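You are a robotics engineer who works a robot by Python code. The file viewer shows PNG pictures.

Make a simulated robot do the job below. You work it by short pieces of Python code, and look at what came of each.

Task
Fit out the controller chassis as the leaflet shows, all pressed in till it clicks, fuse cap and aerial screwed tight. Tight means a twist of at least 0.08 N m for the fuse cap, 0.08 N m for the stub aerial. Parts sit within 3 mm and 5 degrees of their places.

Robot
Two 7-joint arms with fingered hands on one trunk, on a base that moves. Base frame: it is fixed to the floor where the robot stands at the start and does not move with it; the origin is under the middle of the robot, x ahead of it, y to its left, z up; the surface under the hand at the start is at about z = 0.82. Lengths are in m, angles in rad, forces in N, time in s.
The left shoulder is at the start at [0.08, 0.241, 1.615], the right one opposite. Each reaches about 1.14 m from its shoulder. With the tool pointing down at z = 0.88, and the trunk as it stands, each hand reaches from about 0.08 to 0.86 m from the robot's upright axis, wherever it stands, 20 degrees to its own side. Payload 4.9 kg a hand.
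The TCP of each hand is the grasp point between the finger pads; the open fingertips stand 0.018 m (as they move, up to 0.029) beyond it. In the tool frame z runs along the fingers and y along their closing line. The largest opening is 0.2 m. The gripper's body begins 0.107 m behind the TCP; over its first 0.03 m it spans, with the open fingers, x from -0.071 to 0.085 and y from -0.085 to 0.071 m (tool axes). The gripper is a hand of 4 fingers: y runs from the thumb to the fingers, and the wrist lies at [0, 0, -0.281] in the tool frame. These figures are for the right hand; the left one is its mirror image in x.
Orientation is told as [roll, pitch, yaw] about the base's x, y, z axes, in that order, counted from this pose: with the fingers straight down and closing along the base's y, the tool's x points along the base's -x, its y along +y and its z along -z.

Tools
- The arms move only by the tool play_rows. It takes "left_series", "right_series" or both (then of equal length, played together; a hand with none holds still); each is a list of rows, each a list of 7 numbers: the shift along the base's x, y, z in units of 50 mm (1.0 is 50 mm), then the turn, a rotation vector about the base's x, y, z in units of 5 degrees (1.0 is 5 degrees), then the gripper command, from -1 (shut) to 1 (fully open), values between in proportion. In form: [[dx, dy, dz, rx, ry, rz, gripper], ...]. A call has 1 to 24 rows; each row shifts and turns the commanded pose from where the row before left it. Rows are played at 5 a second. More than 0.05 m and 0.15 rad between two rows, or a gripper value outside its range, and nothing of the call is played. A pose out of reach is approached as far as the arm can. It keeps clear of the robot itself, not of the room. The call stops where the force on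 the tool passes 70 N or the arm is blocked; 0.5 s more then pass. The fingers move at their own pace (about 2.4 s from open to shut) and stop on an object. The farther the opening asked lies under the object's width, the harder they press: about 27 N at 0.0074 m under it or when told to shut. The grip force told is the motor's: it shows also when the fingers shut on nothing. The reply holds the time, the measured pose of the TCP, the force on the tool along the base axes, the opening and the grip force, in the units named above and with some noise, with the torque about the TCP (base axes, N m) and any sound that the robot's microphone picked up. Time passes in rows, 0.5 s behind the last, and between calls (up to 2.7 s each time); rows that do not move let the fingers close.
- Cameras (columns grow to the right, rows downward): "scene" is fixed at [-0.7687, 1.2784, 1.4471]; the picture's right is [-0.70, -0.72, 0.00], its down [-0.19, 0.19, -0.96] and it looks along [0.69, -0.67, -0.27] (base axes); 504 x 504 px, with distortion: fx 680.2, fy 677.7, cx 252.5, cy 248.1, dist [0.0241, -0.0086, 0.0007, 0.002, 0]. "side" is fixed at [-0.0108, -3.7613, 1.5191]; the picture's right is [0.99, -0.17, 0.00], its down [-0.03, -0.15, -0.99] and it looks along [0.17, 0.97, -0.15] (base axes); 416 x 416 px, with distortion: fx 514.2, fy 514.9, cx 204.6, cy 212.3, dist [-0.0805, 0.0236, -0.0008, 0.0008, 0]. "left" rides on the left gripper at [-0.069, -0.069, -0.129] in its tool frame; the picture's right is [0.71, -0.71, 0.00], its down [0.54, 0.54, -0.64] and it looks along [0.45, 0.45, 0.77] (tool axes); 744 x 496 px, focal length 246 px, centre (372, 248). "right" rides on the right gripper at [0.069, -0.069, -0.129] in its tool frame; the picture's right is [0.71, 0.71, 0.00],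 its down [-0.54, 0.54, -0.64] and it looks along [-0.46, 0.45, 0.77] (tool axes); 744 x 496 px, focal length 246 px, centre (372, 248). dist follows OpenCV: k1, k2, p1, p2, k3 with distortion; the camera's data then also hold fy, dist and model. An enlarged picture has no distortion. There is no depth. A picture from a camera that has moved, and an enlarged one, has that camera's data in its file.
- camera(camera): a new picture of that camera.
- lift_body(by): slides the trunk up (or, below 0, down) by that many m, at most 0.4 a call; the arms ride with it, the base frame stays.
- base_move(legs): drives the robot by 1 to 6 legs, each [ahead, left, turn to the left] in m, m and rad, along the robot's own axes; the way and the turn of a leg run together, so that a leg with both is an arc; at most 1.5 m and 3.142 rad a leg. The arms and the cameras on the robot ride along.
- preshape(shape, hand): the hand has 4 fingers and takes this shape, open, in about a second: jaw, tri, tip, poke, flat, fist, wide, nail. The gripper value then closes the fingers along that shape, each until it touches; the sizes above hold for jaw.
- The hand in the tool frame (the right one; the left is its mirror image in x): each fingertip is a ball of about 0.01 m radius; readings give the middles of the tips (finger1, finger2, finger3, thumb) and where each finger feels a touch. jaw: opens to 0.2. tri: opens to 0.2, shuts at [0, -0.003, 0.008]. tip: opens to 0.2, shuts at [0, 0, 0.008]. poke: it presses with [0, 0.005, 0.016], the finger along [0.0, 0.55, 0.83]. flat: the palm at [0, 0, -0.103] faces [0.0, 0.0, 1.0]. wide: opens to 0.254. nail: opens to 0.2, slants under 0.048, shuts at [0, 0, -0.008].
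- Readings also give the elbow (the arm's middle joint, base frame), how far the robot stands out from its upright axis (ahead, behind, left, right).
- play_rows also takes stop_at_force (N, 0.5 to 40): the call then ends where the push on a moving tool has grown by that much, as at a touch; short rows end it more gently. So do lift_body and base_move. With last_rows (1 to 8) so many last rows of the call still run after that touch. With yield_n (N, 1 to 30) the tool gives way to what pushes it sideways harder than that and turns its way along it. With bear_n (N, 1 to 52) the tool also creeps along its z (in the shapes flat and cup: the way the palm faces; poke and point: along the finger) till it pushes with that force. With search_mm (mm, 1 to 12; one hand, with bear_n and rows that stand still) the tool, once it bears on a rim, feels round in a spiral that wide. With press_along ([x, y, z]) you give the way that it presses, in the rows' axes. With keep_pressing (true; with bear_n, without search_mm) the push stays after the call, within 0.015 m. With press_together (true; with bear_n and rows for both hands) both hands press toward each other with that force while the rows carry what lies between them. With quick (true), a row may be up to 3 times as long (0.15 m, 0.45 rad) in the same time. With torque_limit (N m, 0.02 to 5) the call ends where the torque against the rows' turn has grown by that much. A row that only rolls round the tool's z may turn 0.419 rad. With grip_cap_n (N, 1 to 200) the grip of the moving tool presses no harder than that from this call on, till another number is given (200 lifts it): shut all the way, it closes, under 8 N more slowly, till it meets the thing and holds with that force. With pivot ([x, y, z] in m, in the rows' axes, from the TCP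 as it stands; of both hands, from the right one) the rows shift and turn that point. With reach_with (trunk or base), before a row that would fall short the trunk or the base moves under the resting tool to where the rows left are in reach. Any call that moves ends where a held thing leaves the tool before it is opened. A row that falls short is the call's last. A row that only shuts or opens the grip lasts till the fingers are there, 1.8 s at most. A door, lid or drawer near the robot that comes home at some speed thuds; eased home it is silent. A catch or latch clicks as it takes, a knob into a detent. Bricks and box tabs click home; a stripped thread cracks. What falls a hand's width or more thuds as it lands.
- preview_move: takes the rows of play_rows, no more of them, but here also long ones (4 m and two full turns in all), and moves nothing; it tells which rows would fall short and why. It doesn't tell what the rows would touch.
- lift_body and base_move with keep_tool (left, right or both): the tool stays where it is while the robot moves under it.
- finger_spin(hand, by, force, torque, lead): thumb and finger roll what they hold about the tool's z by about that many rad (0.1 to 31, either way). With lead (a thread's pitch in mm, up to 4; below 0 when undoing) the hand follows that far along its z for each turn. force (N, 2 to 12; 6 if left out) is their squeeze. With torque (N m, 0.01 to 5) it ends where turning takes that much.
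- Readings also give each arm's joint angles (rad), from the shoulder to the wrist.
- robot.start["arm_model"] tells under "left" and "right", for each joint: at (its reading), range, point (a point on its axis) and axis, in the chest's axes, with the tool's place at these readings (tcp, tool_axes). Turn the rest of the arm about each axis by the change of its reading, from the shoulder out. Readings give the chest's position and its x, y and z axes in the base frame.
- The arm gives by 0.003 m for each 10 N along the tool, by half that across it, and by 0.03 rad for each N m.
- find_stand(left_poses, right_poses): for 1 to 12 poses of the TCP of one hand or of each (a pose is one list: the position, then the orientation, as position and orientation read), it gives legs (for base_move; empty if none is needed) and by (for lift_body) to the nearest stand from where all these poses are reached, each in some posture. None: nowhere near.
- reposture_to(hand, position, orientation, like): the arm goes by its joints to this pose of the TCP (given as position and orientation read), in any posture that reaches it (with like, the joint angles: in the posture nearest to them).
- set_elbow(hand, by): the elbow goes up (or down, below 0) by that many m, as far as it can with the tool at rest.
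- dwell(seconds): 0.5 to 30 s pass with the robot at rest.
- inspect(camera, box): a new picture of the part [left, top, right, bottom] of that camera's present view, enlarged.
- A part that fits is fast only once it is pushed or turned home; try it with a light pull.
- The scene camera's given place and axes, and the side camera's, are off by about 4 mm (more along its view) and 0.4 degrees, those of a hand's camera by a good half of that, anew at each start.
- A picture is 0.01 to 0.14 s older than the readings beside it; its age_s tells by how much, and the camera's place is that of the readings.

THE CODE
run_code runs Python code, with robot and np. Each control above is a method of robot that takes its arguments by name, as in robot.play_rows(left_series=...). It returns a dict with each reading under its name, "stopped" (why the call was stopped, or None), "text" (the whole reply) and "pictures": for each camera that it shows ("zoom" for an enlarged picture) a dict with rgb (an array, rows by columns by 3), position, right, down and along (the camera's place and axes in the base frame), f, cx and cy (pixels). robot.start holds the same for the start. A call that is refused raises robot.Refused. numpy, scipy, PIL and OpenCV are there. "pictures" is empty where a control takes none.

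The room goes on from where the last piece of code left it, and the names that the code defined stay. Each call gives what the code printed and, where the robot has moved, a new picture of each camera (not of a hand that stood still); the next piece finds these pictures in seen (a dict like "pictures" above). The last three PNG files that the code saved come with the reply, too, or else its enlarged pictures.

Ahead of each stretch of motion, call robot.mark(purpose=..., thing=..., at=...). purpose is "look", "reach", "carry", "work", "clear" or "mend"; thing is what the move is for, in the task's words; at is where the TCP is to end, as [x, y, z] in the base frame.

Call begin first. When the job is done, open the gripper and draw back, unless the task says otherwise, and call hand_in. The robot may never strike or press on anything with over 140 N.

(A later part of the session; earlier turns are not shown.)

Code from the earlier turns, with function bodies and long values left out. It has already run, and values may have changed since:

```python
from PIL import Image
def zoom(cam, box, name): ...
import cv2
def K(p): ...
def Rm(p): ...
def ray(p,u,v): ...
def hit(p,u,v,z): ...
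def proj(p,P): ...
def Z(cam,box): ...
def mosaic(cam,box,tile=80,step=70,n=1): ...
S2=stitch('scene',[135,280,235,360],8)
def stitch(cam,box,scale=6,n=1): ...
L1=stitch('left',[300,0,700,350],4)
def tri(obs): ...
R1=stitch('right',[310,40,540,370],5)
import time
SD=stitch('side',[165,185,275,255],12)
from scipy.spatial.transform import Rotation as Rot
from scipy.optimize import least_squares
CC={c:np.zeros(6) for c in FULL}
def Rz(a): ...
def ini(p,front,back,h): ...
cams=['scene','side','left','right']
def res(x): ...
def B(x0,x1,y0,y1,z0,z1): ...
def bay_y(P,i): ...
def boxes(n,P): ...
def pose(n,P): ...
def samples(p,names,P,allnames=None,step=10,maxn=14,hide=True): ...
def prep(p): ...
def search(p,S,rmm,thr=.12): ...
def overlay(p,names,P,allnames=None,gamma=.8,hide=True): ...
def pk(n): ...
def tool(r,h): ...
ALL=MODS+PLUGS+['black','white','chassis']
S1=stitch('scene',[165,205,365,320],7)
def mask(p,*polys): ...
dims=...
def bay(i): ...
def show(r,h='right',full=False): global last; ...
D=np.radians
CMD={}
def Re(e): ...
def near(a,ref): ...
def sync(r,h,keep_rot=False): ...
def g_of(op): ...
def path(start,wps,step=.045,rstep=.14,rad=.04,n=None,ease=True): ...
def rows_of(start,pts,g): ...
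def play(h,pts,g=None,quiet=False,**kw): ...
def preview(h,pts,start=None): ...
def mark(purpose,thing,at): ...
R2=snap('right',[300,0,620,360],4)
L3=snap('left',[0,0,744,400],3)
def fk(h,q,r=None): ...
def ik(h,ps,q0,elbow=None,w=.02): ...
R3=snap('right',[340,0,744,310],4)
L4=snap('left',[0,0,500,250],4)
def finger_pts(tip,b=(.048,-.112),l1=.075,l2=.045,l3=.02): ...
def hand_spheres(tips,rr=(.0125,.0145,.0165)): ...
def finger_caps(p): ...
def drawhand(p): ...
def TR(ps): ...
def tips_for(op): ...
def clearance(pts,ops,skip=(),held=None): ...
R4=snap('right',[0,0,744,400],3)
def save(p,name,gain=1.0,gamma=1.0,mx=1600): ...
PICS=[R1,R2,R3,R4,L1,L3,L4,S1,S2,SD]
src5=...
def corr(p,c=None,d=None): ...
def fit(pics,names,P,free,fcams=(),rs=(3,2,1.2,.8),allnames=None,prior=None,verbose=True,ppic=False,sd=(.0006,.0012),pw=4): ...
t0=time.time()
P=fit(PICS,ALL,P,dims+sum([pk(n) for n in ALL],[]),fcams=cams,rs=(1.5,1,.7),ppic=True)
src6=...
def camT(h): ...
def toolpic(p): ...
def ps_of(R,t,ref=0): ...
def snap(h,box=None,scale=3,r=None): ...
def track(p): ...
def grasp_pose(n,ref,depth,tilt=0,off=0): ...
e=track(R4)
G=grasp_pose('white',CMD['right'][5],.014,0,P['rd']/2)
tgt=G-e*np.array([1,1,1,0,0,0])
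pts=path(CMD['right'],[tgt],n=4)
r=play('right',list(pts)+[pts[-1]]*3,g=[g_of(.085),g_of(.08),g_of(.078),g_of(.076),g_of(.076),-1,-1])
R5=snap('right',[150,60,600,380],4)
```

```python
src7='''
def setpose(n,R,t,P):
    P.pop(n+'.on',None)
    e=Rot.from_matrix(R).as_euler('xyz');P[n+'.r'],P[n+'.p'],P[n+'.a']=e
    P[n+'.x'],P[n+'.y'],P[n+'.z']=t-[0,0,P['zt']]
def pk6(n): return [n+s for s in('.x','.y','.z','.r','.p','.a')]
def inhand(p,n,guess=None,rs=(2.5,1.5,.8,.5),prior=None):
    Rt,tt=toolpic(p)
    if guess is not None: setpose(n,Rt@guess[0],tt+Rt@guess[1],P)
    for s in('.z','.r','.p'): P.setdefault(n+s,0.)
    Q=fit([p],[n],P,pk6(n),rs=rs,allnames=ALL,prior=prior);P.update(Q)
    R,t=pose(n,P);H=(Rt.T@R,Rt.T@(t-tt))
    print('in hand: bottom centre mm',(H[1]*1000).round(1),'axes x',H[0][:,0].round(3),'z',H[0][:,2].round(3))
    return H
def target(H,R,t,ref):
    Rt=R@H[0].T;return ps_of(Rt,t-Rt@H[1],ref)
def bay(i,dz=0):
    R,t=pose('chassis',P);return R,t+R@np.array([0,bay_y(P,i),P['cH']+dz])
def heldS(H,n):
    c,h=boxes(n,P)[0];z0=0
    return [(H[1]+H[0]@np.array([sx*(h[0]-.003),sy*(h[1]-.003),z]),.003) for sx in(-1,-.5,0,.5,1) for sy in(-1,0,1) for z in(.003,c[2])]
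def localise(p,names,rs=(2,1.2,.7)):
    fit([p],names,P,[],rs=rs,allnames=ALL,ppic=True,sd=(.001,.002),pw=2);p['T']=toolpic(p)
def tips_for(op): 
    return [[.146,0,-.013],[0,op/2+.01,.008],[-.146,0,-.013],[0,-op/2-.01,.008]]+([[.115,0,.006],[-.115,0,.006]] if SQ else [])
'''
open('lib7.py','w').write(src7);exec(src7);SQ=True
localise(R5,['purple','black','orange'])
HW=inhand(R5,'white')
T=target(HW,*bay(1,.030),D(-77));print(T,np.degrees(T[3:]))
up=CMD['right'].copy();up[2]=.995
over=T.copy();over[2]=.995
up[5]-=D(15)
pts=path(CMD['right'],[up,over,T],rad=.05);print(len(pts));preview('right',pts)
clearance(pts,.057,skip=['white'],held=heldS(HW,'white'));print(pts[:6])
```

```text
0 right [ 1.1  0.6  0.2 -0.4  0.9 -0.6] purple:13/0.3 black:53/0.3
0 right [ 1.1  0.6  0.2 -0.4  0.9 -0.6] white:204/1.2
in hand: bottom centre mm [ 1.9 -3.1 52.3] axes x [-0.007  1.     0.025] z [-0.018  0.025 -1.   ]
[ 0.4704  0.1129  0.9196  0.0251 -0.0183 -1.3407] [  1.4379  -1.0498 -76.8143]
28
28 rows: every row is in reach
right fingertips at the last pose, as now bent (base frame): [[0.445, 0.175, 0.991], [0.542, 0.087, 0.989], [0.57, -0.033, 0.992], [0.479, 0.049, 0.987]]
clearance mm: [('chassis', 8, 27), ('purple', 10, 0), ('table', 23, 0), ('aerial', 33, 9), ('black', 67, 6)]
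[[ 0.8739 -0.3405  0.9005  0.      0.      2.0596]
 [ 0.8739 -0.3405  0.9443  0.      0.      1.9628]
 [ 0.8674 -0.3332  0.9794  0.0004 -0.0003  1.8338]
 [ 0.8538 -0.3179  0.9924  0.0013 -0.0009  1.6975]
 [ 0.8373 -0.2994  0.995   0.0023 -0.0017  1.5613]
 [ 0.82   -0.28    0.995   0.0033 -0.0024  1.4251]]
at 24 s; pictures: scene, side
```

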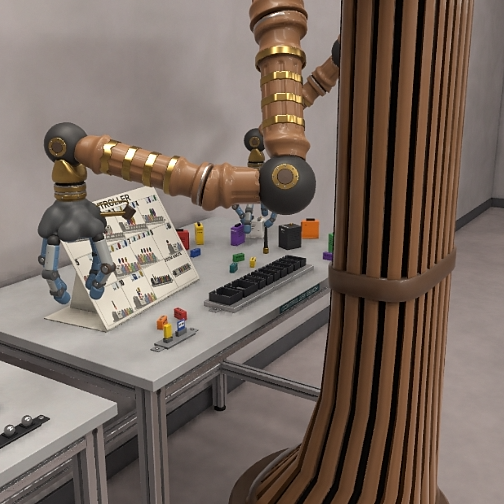

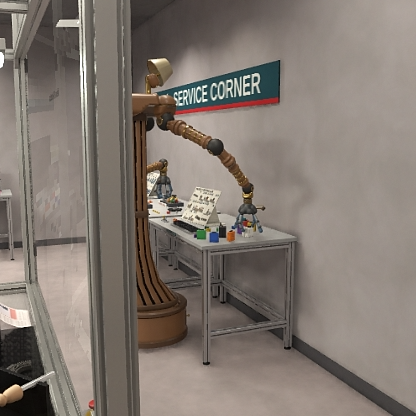

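```python
Pa=dict(P)
a=overlay(R5,['white'],P,ALL,gamma=1.)[300:950,560:1180]
for s in('.z','.r','.p'): P['white'+s]=0.
P['white.x'],P['white.y'],P['white.a']=.8762,-.3407,D(-148.9)
P=fit([R5],['white'],P,pk('white')+['white.z'],rs=(2,1,.6),allnames=ALL);print([P[k] for k in pk6('white')])
HW=inhand(R5,'white',rs=(.6,.5));print([P[k] for k in pk6('white')])
b=overlay(R5,['white'],P,ALL,gamma=1.)[300:950,560:1180]
save(cv2.resize(np.hstack([a,b]),None,fx=1.6,fy=1.6,interpolation=cv2.INTER_CUBIC),'a.png',1.3,mx=2000)
```

```text
0 right [ 1.1  0.6  0.2 -0.4  0.9 -0.6] white:202/1.5
[np.float64(0.876147303869796), np.float64(-0.3425816925548515), np.float64(0.001611810976340445), 0.0, 0.0, np.float64(-2.615408539575561)]
0 right [ 1.1  0.6  0.2 -0.4  0.9 -0.6] white:195/1.1
in hand: bottom centre mm [ 1.8 -3.2 52. ] axes x [-0.018  1.     0.017] z [-0.013  0.017 -1.   ]
[np.float64(0.876637949646374), np.float64(-0.3427742008641404), np.float64(0.0012686406579363178), np.float64(0.010884957682782458), np.float64(0.012490516725548753), np.float64(-2.6216552163507756)]
at 24 s; pictures: a.png
```

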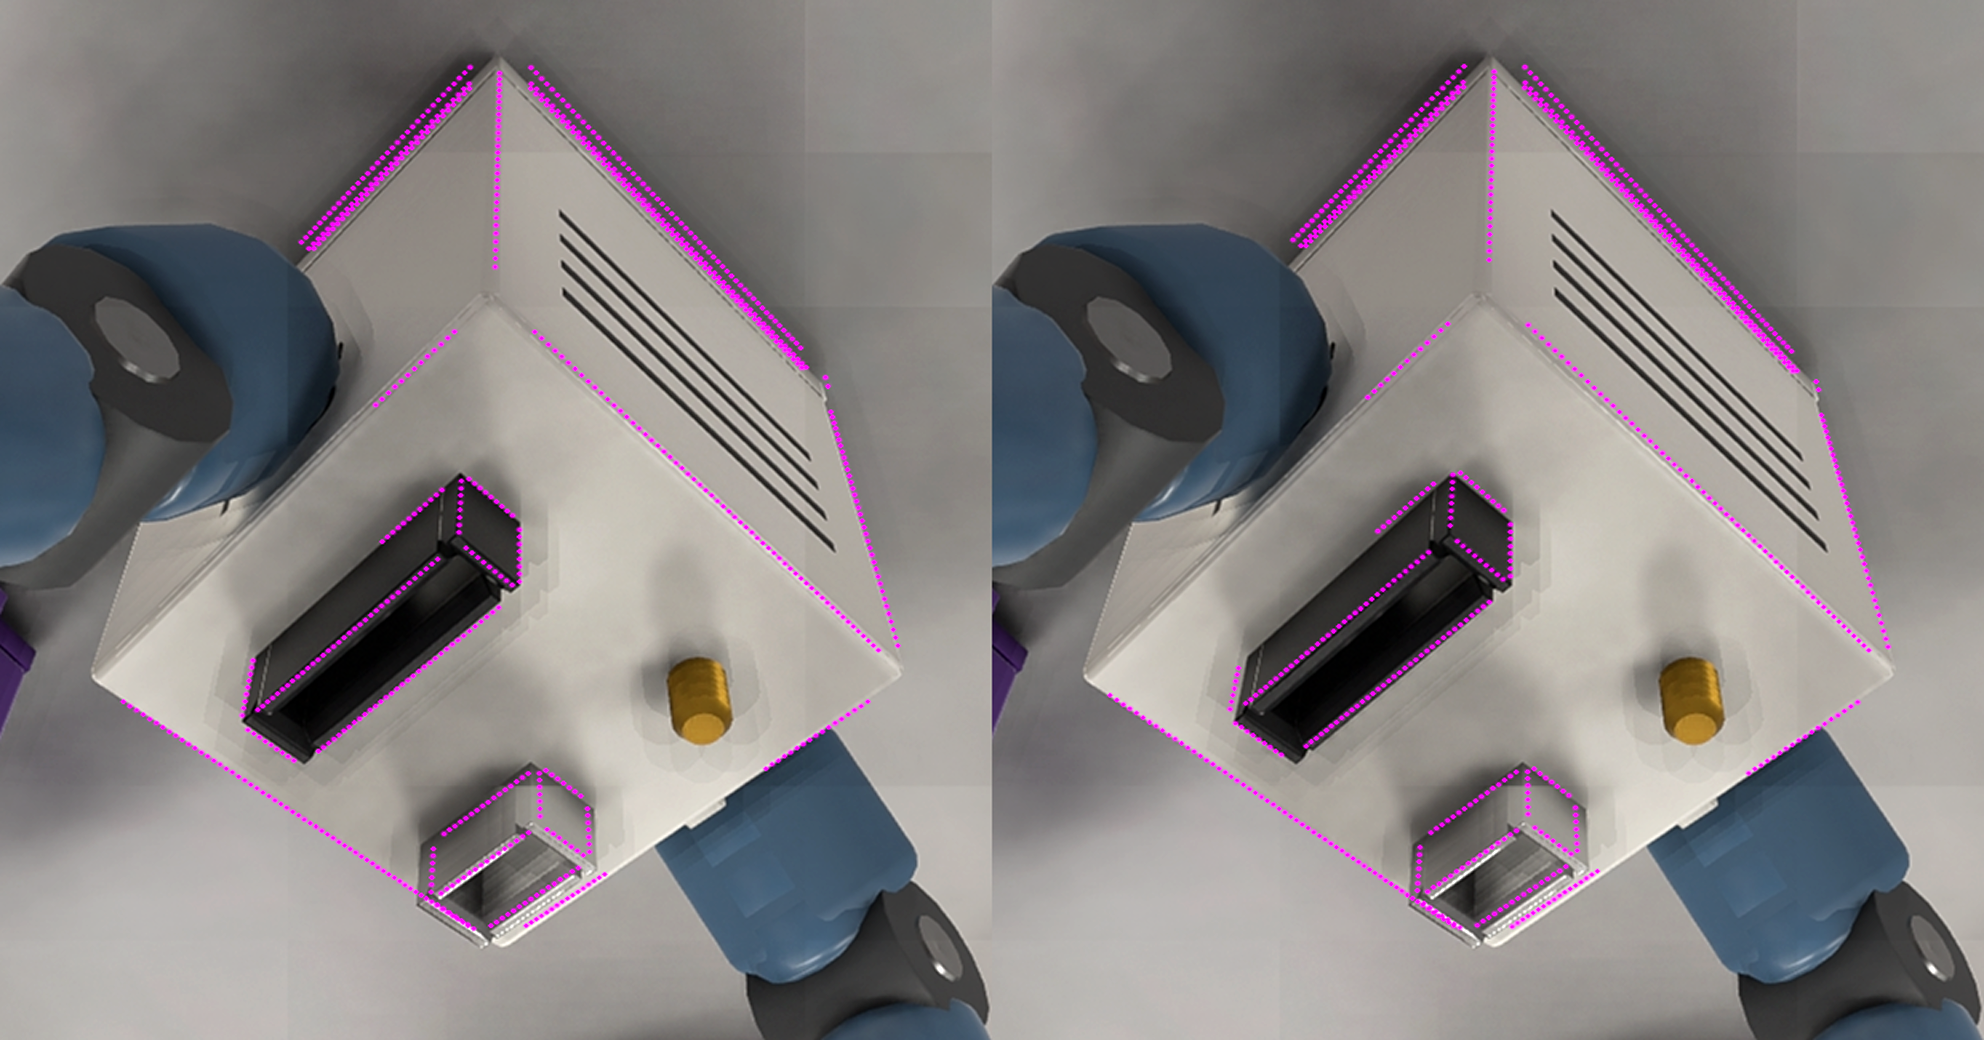

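```python
s1=open('lib1.py').read()
i0=s1.index('def samples');i1=s1.index('def prep')
sm=s1[i0:i1]
sm=sm.replace("                    if not(f1 or f2): continue\n","""                    if not(f1 or f2): continue
                    ismod=n in MODS or n in('black','white')
                    if ismod and ax!=2 and ((bi==0 and s2<0) or (bi==1 and s2>0 and f1==f2)): continue
                    bev=P['bev'] if ((ismod or n in PLUGS or n in('dongle',)) and bi==0) else 0.
""")
sm=sm.replace("                        S.append((n,bi,uu,d,t+R@(c+h*uu),f1!=f2))","""                        Xw=t+R@(c+h*uu)
                        if bev>0:
                            nn=np.zeros(3);nn[a1]=s1;nn[a2]=s2;cr=nn.copy()
                            if f1!=f2:
                                ea=np.zeros(3);ea[ax]=1;nn=np.cross(ea,c+h*uu-ol);nn*=np.sign(nn@cr)
                            uu=uu+bev*(nn/np.linalg.norm(nn)-cr)/h
                        S.append((n,bi,uu,d,Xw,f1!=f2))""")
sm=sm.replace("return [s+(w,) for s,w,k in zip(S,uv,ok) if k]","""geo={n:(pose(n,P),boxes(n,P)) for n in names}
    uv=proj(q,np.array([geo[s[0]][0][1]+geo[s[0]][0][0]@(geo[s[0]][1][s[1]][0]+geo[s[0]][1][s[1]][1]*s[2]) for s in S]))
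    return [s+(w,) for s,w,k in zip(S,uv,ok) if k]""")
open('lib8.py','w').write(sm);exec(sm)
Pw=dict(P)
P['bev']=.0009
for s in('.z','.r','.p'): P['white'+s]=0.
P['white.x'],P['white.y'],P['white.a']=.8762,-.3407,D(-148.9)
P.update(L=.058,whiteW=.058,blackW=.05,mW=.024,fe=.0003)
R5['only']=['purple','black','orange','yellow']
PICS=[R1,R2,R3,R4,L1,S1,S2,SD]
dims2=dims+['fe']
P=fit(PICS,ALL,P,dims2+sum([pk(n) for n in ALL],[]),fcams=cams,rs=(1.2,.7),ppic=True)
print({k:float(round(P[k]*1000,1)) for k in dims2})
for n in ALL: print(n,round(P[n+'.x'],4),round(P[n+'.y'],4),round(np.degrees(P[n+'.a']),1))
print(CC)
Ptab=dict(P)
del R5['only'];localise(R5,['purple','black','orange'])
P['white.z']=.002
HW=inhand(R5,'white');print([P[k] for k in pk6('white')])
b=overlay(R5,['white'],P,ALL,gamma=1.)[300:950,560:1180]
save(cv2.resize(b,None,fx=2,fy=2,interpolation=cv2.INTER_CUBIC),'a.png',1.3,mx=2000)
```

```text
0 right [ 0.4  0.3 -0.1 -0.1  0.6  0.7] blue:123/0.4 red:104/0.4 yellow:92/0.5 green:125/0.6 purple:131/0.4 orange:121/0.3 teal:61/0.4 pblue:25/0.3 pyellow:41/0.4 pgreen:33/0.3 ppurple:36/0.7 pteal:5/0.6 black:140/0.5 white:160/0.5 chassis:8/0.5
1 right [-0.3 -0.4 -0.   0.7  0.2 -1. ] blue:111/0.6 red:77/0.5 yellow:71/0.6 green:135/0.3 purple:100/0.4 orange:108/0.4 teal:45/0.4 pblue:13/0.2 pyellow:2/0.8 pgreen:19/0.2 ppurple:58/0.6 black:111/0.3 white:127/0.4
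2 right [-0.   0.2  0.1 -0.4 -0.1 -0.4] red:104/0.4 yellow:109/0.6 purple:107/0.4 teal:58/0.2 pblue:32/0.5 pred:45/0.4 porange:32/0.4 white:134/0.4 chassis:195/0.3
3 right [ 0.1 -0.1 -0.  -0.3 -0.6  0.6] red:123/0.5 yellow:205/0.5 green:5/0.5 purple:52/0.5 orange:41/0.5 teal:3/2.2 ppurple:18/0.6 black:60/0.4 white:166/0.3 chassis:85/0.8
4 left [ 0.   0.   0.1 -0.  -0.2  0.2] pred:27/0.3 pyellow:41/1.3 porange:24/0.3 pteal:54/0.6 chassis:581/0.1
5 scene [] blue:64/0.2 red:77/0.5 yellow:71/0.4 green:110/0.2 purple:80/0.3 orange:91/0.5 pblue:32/0.6 pred:32/0.4 pyellow:27/0.3 pgreen:35/0.6 ppurple:39/0.6 porange:3/0.3 pteal:30/0.4 black:86/0.5 white:135/0.7 chassis:554/0.3
6 scene [] pred:50/0.5 porange:45/0.4
7 side [] blue:95/0.5 red:40/0.5 yellow:71/0.6 green:84/0.8 purple:42/0.4 orange:61/0.5 teal:35/0.6 pblue:21/0.4 pyellow:26/0.5 pgreen:15/0.6 pteal:17/0.7 black:95/0.5 white:113/0.5
{'zt': 822.3, 'L': 57.7, 'mW': 23.8, 'mH': 61.3, 'blackW': 49.8, 'blackH': 73.3, 'whiteW': 58.0, 'whiteH': 61.2, 'rd': 3.6, 'rw': 5.0, 'rt': 4.0, 'hx': -0.0, 'hL': 29.6, 'hW': 7.7, 'hH': 7.2, 'sdx': -15.1, 'sdy': -0.0, 'sdL': 7.3, 'sdW': 29.1, 'sdH': 10.4, 'usx': 15.2, 'usy': -13.5, 'usL': 7.3, 'usW': 16.0, 'usH': 8.4, 'pL': 36.1, 'pW': 14.2, 'pH': 21.5, 'cx0': -50.7, 'cx1': 43.7, 'cy0': -381.9, 'cy1': 36.4, 'cH': 13.8, 'bH': 35.7, 'bw': 7.0, 'by1': -69.8, 'by2': -125.9, 'pitch': 38.0, 'fe': -0.3}
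blue 0.609 -0.4852 -18.8
red 0.9364 -0.0507 -132.3
yellow 0.9544 -0.1498 -33.5
green 0.5443 -0.3743 154.6
purple 0.8511 -0.2337 -70.9
orange 0.7295 -0.4638 44.5
teal 0.9372 0.0827 -28.2
pblue 0.8423 -0.041 100.8
pred 0.4613 0.3232 174.9
pyellow 0.6401 -0.0978 128.9
pgreen 0.7077 -0.1025 80.9
ppurple 0.5197 -0.3119 -169.2
porange 0.4498 0.3868 124.4
pteal 0.6421 -0.0203 119.4
black 0.6991 -0.3266 -101.0
white 0.8763 -0.3405 -148.9
chassis 0.4512 0.183 12.9
{'scene': array([ 0.0015, -0.0035,  0.0026, -0.0108,  0.0001,  0.0018]), 'side': array([-0.0002,  0.0009, -0.0006,  0.0012, -0.0018,  0.0049]), 'left': array([ 0.0001,  0.0001,  0.0015, -0.0002, -0.0014,  0.0017]), 'right': array([ 0.0024,  0.    , -0.    , -0.0016,  0.0007, -0.0008])}
0 right [ 0.8  0.1  0.3  0.   0.9 -0. ] purple:2/1.1 black:32/0.2
0 right [ 0.8  0.1  0.3  0.   0.9 -0. ] white:180/0.4
in hand: bottom centre mm [ 0.4 -1.7 54.3] axes x [0.004 1.    0.01 ] z [-0.001  0.01  -1.   ]
[np.float64(0.8750321543906717), np.float64(-0.34226787532576025), np.float64(1.6532946156432848e-05), np.float64(-0.0004243886139162719), np.float64(0.004710400298658999), np.float64(-2.6001857756274287)]
at 24 s; pictures: a.png
```

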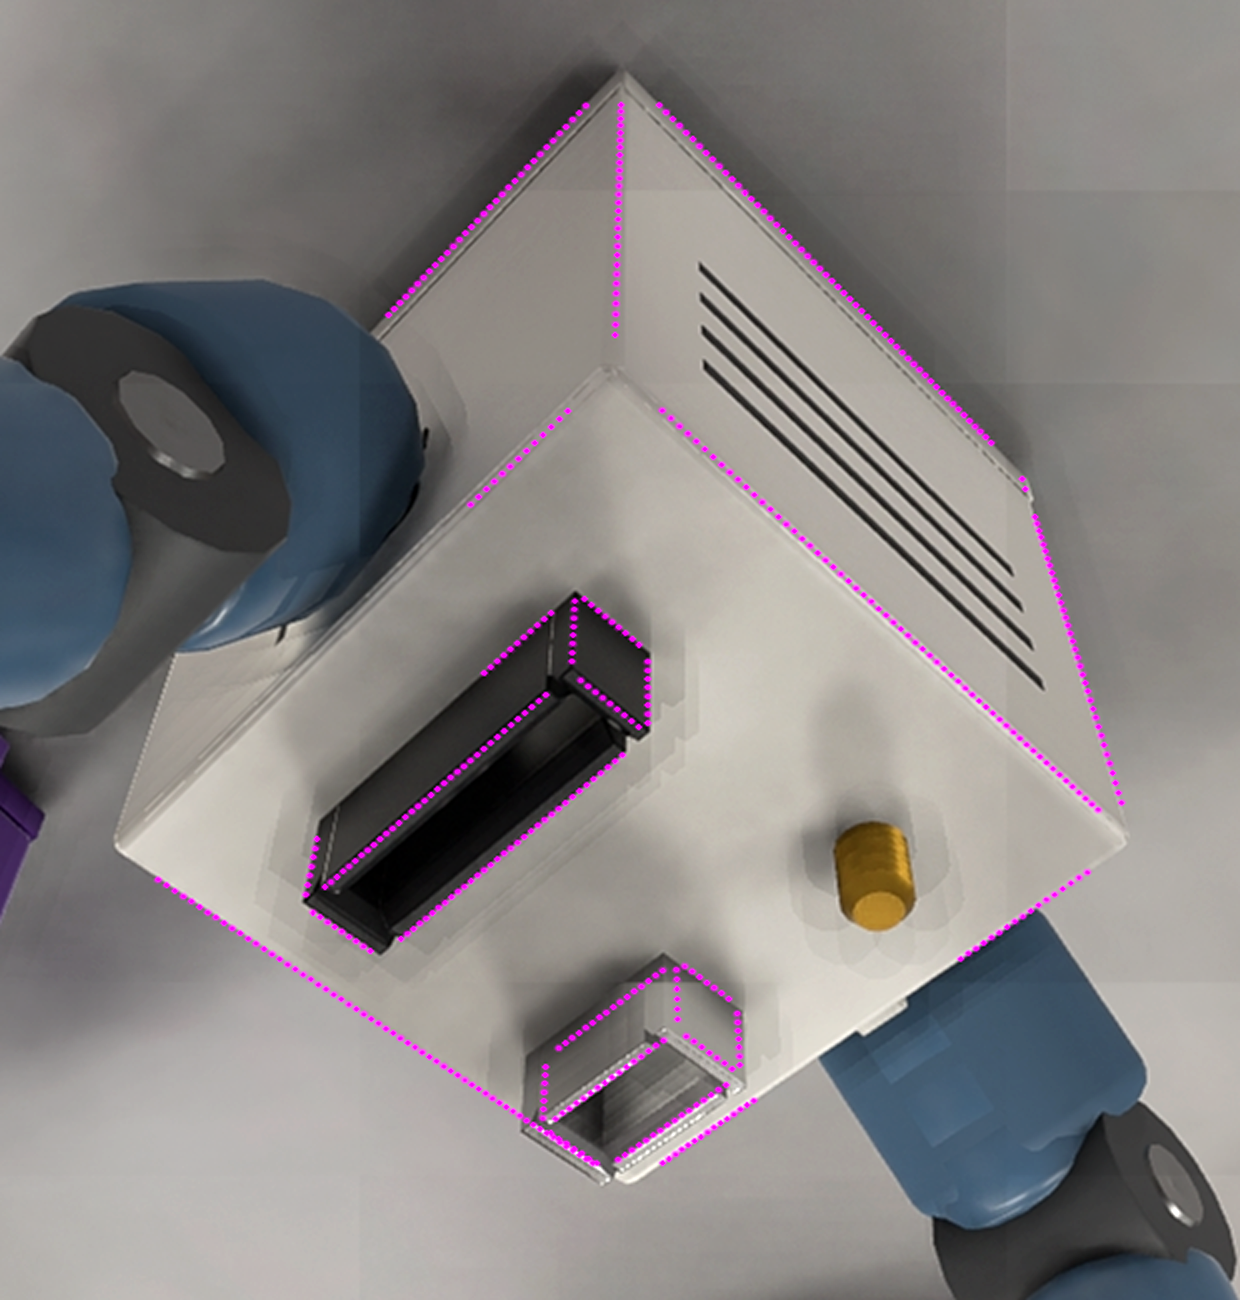

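```python
T=target(HW,*bay(1,.031),D(-77));print(T,np.degrees(T[3:]))
up=CMD['right'].copy();up[2]=.995;up[5]-=D(18)
over=T.copy();over[2]=.985;over[5]+=D(8)
pts=path(CMD['right'],[up,over,T],rad=.05,rstep=.145);print(len(pts))
clearance(pts,.057,skip=['white'],held=heldS(HW,'white'))
mark('carry','white CPU module',T)
r=play('right',pts)
print(r['right_fingertips'],r['right_elbow'])
R6=snap('right',[0,0,744,400],3)
localise(R6,['chassis'],rs=(3,2,1,.7));track(R6)
HW=inhand(R6,'white',HW)
save(overlay(R6,['white','chassis'],P,ALL),'a.png',mx=2000)
```

```text
[ 0.4681  0.1148  0.9215  0.0096 -0.0008 -1.3496] [  0.5489  -0.0434 -77.3287]
26
clearance mm: [('purple', 9, 0), ('chassis', 9, 25), ('table', 24, 0), ('aerial', 28, 8), ('black', 64, 6)]
t 30.4 stop: None | pos [0.4667 0.1123 0.9222] ori [  0.63  -0.29 -77.06] F [0.0, 0.8, -3.2] T [0.01, -0.01, 0.01] open 0.0568 grip 26.6
   extra {'right_touch': [None, [-0.0002, 0.0307, 0.0089], None, [-0.0007, -0.0302, 0.0085]], "right joints allow a turn about the tool's z of": [1.745, -5.411]}
   TEXT ['right_touch: [-, [-0.0002, 0.0307, 0.0089], -, [-0.0007, -0.0302, 0.0085]]', "right joints allow a turn about the tool's z of: [1.745, -5.411]"]
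   err mm [-1.4 -2.5  0.7] deg [-0.22 -0.13  0.27] j [1.026, 0.457, -2.325, 1.998, 0.316, -1.67, 1.375]
[[0.1203, 0.0, 0.0047], [-0.0001, 0.0377, 0.008], [-0.1157, 0.0003, 0.0058], [0.0002, -0.0361, 0.0089]] [0.4618, -0.3042, 1.2019]
0 right [-0.1  0.5 -0.7  0.1  0.6 -0.9] chassis:211/0.4
tracking error by picture mm [-0.4 -3.2  0.9] deg [ 0.07 -0.24  0.36]
0 right [-0.1  0.5 -0.7  0.1  0.6 -0.9] white:153/0.5
in hand: bottom centre mm [ 0.4 -1.9 54.7] axes x [0.004 1.    0.01 ] z [ 0.006  0.01  -1.   ]
at 30 s; pictures: scene, right, side, a.png
```

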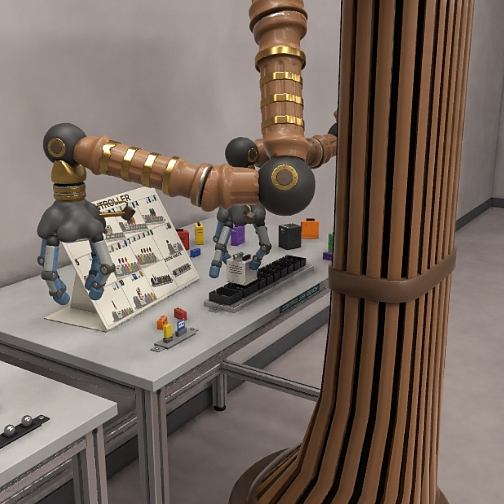

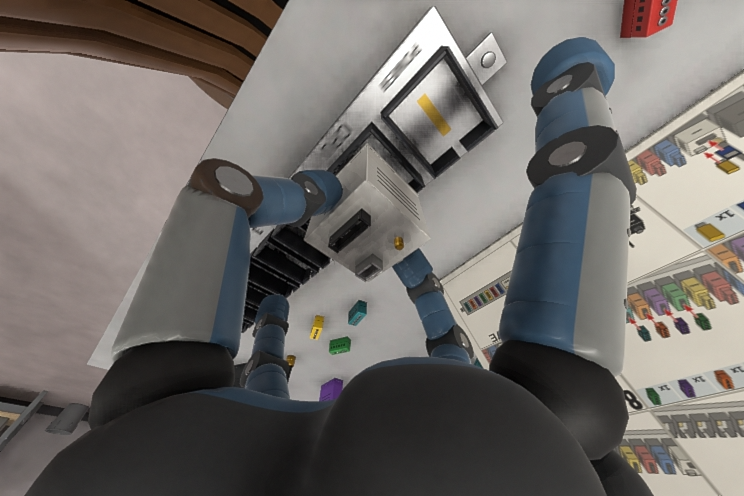

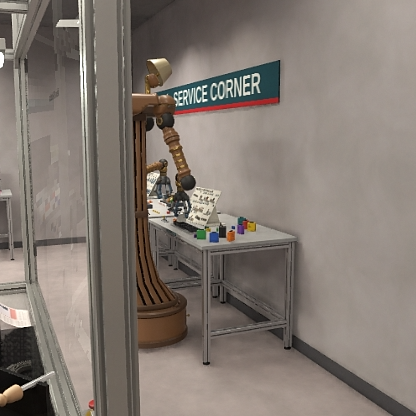

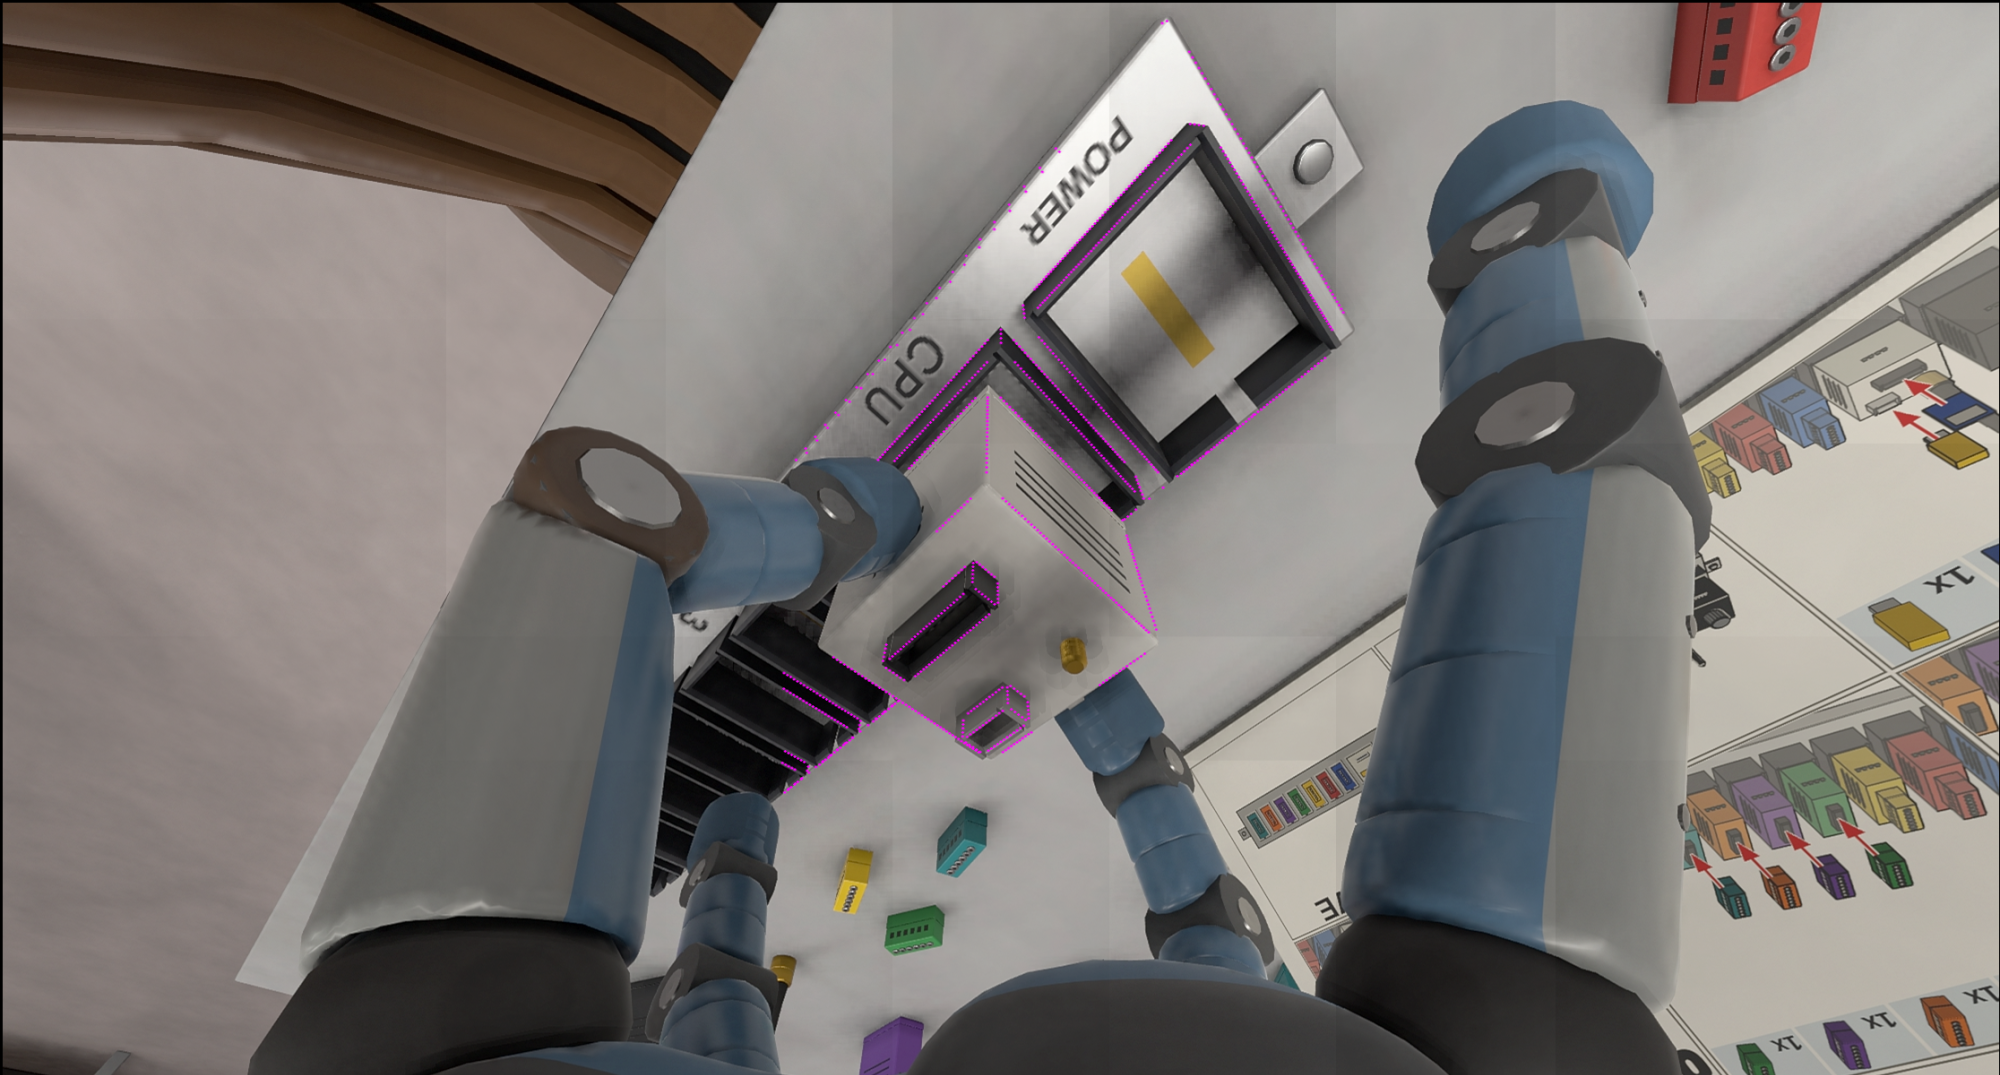

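```python
R7=snap('right',[150,0,600,340],4)
print(np.array(R7['position'])-R6['position'],R7['along']-R6['along'])
localise(R7,['chassis']);track(R7)
HW=inhand(R7,'white',HW)
def rel(n,R,t):
    Rn,tn=pose(n,P);print(n,'offset in seat frame mm',(R.T@(tn-t)*1000).round(1),'deg',np.degrees(Rot.from_matrix(R.T@Rn).as_rotvec()).round(2))
rel('white',*bay(1))
```

```text
[0. 0. 0.] [0. 0. 0.]
0 right [-0.   0.4 -0.6 -0.3  0.2 -0.9] chassis:204/0.4
tracking error by picture mm [-0.4 -3.2  0.8] deg [ 0.07 -0.27  0.35]
0 right [-0.   0.4 -0.6 -0.3  0.2 -0.9] white:180/0.6
in hand: bottom centre mm [ 0.4 -1.8 54.6] axes x [0.001 1.    0.01 ] z [ 0.005  0.01  -1.   ]
white offset in seat frame mm [-1.2 -3.4 31.5] deg [-0.6  -0.04  0.2 ]
at 30 s; pictures: 224_zoom.png, 225_zoom.png, 226_zoom.png
```

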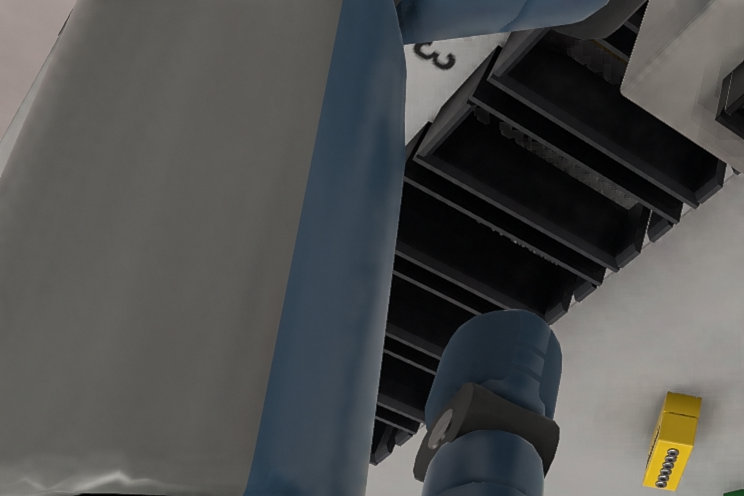

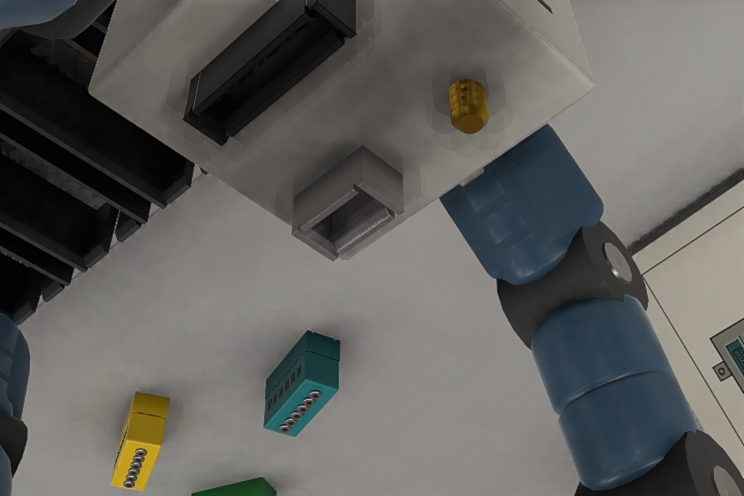

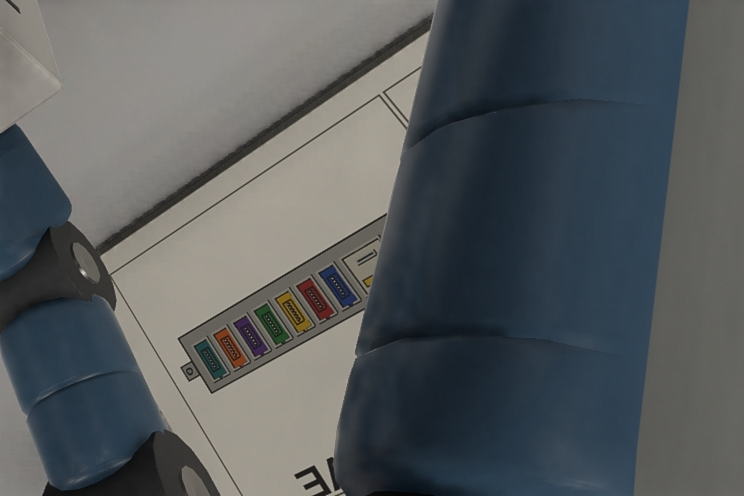

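```python
def aim(p,H,R,t):
    e=ps_of(*toolpic(p),p['cmd'][5])-p['cmd']
    return target(H,R,t,p['cmd'][5])-e
T=aim(R7,HW,*bay(1,.024));print(T-CMD['right'])
mark('carry','white CPU module',T)
r=play('right',path(CMD['right'],[T],n=2))
R8=snap('right',[150,0,600,340],4)
localise(R8,['chassis']);track(R8)
HW=inhand(R8,'white',HW);rel('white',*bay(1))
save(overlay(R8,['white','chassis'],P,ALL),'a.png')
```

```text
[ 0.0006  0.003  -0.0075 -0.0008  0.0106 -0.0035]
t 31.2 stop: None | pos [0.468  0.1151 0.9135] ori [  0.69   0.29 -77.58] F [-0.8, -0.2, -2.5] T [0.02, 0.0, 0.03] open 0.0568 grip 27.3
   extra {'right_touch': [None, [0.0, 0.0313, 0.0069], None, [-0.0003, -0.0295, 0.0084]], "right joints allow a turn about the tool's z of": [1.745, -5.411]}
   TEXT ['right_touch: [-, [0.0, 0.0313, 0.0069], -, [-0.0003, -0.0295, 0.0084]]', "right joints allow a turn about the tool's z of: [1.745, -5.411]"]
   err mm [-0.7 -2.7 -0.5] deg [-0.23 -0.24 -0.05] j [1.028, 0.454, -2.328, 1.979, 0.314, -1.644, 1.381]
0 right [ 0.9  1.  -0.9 -0.8  0.5 -0.4] chassis:190/0.5
tracking error by picture mm [-0.5 -2.8  0.6] deg [ 0.21 -0.27  0.03]
0 right [ 0.9  1.  -0.9 -0.8  0.5 -0.4] white:180/0.6
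in hand: bottom centre mm [ 0.5 -1.9 54.6] axes x [0.001 1.    0.009] z [ 0.003  0.009 -1.   ]
white offset in seat frame mm [ 0.1  0.5 23.8] deg [ 0.1  -0.23 -0.33]
at 31 s; pictures: scene, right, side, a.png
```

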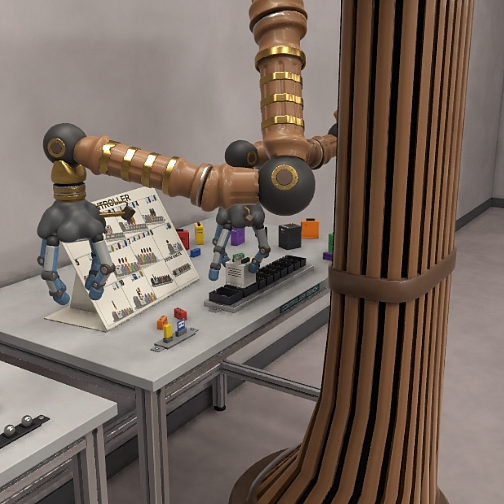

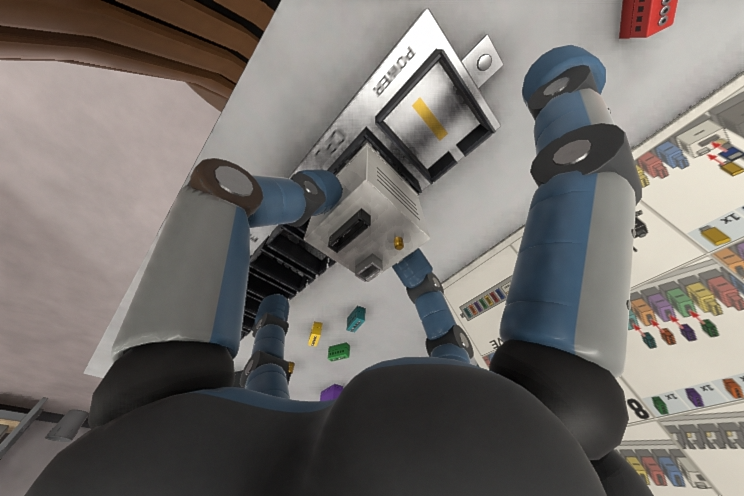

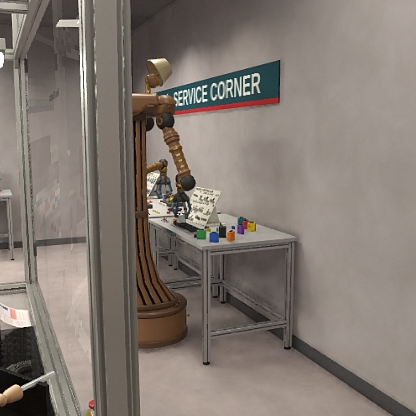

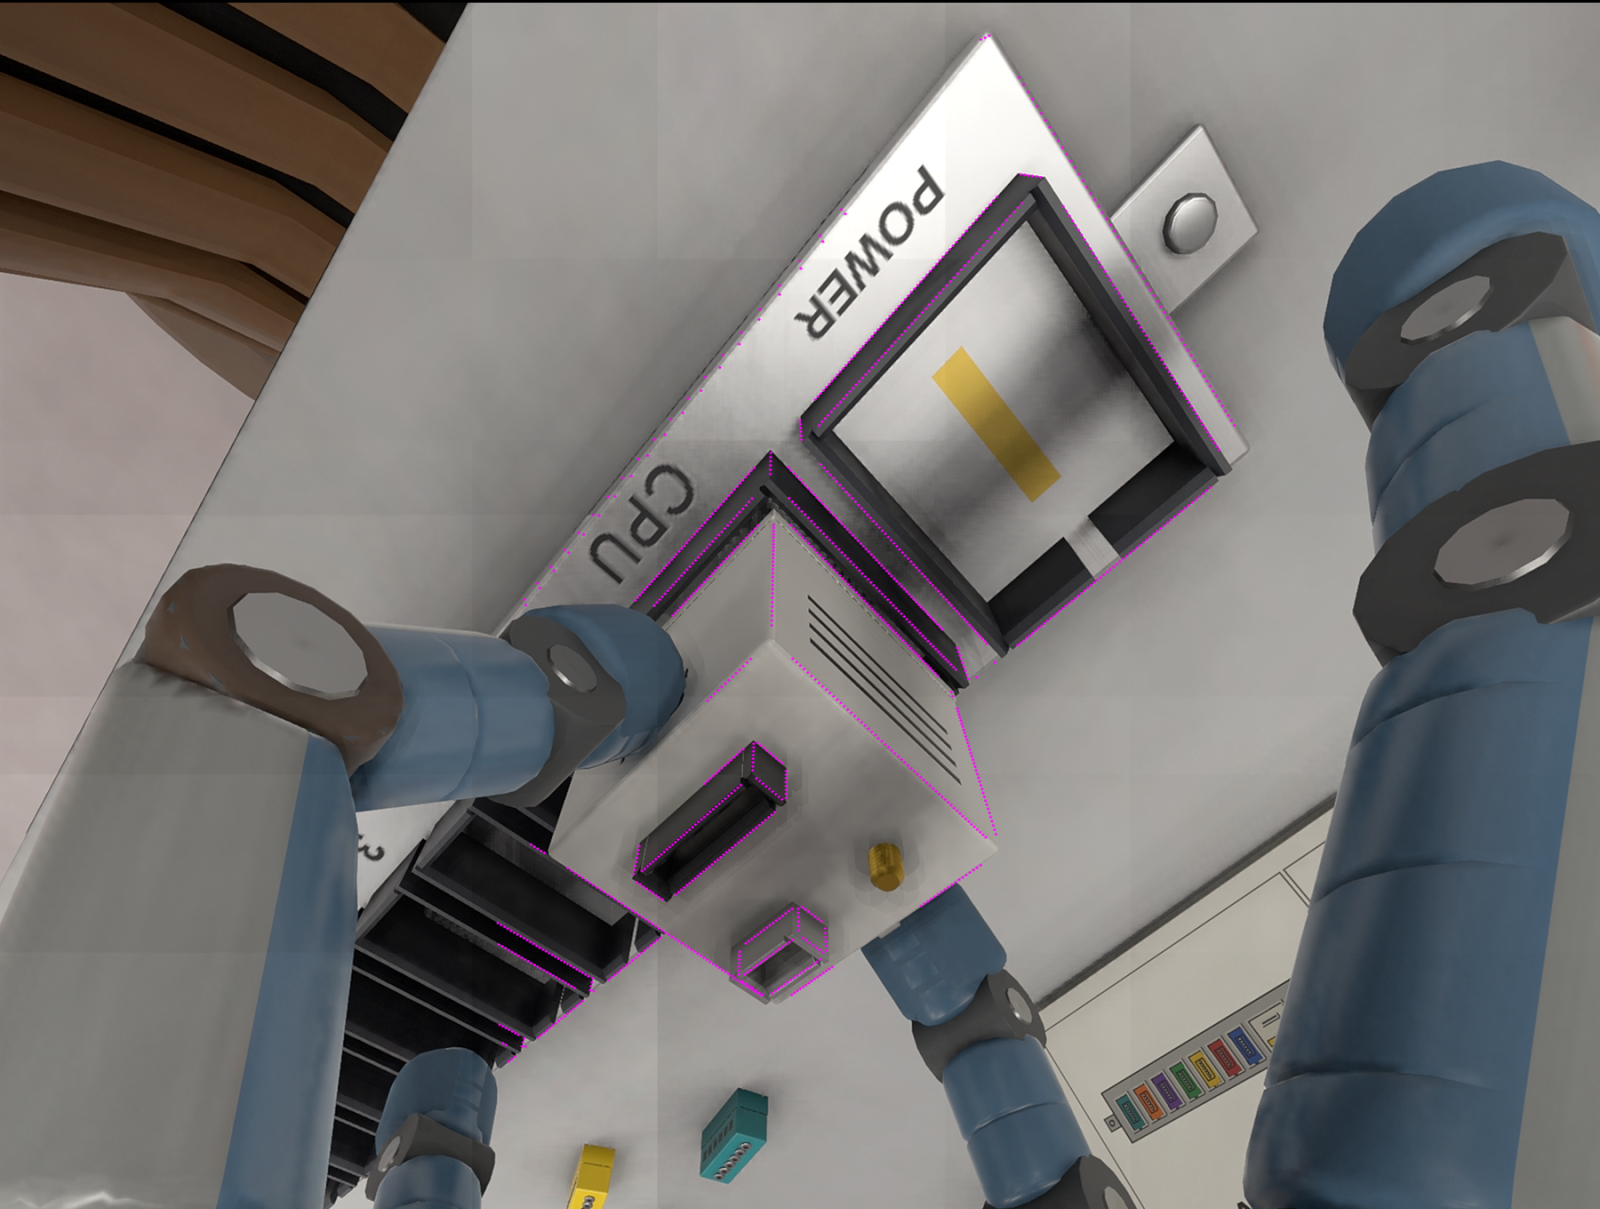

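```python
T=aim(R8,HW,*bay(1,.020));T2=T.copy();T2[2]-=.024
mark('work','white CPU module',T2)
r=play('right',[T]+list(path(T,[T2],n=6,ease=False)),stop_at_force=10)
R9=snap('right',[150,0,600,340],4)
localise(R9,['chassis']);track(R9)
HW=inhand(R9,'white',HW);rel('white',*bay(1))
save(overlay(R9,['white','chassis'],P,ALL),'a.png',mx=1200)
```

```text
t 33.1 stop: stopped in row 7 (right hand): the force on the tool changed by as much as was asked; the commanded pose now lies on the row's line, as far along as the tool got | pos [0.468  0.1157 0.8952] ori [  0.34   0.4  -77.12] F [-0.1, 1.4, -1.4] T [0.0, -0.01, -0.04] open 0.0576 grip 26.9
   extra {'right_touch': [None, [0.0, 0.0304, 0.007], None, [0.0003, -0.0306, 0.0067]], "right joints allow a turn about the tool's z of": [1.745, -5.411], 'stopped in row 7 (right hand)': "the force on the tool changed by as much as was asked; the commanded pose now lies on the row's line, as far along as the tool got"}
   TEXT ['right_touch: [-, [0.0, 0.0304, 0.007], -, [0.0003, -0.0306, 0.0067]]', "right joints allow a turn about the tool's z of: [1.745, -5.411]", "stopped in row 7 (right hand): the force on the tool changed by as much as was asked; the commanded pose now lies on the row's line, as far along as the tool got"]
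0 right [ 0.3  1.2 -1.  -0.6  1.1 -1.6] chassis:183/0.5
tracking error by picture mm [ 0.1 -0.2  2.2] deg [0.18 0.03 0.03]
0 right [ 0.3  1.2 -1.  -0.6  1.1 -1.6] white:152/0.6
in hand: bottom centre mm [-0.7 -1.5 54.4] axes x [-0.001  1.    -0.   ] z [ 0.025 -0.    -1.   ]
white offset in seat frame mm [ 0.4 -0.   6.8] deg [-0.94 -0.48 -0.12]
at 33 s; pictures: scene, right, side, a.png
```

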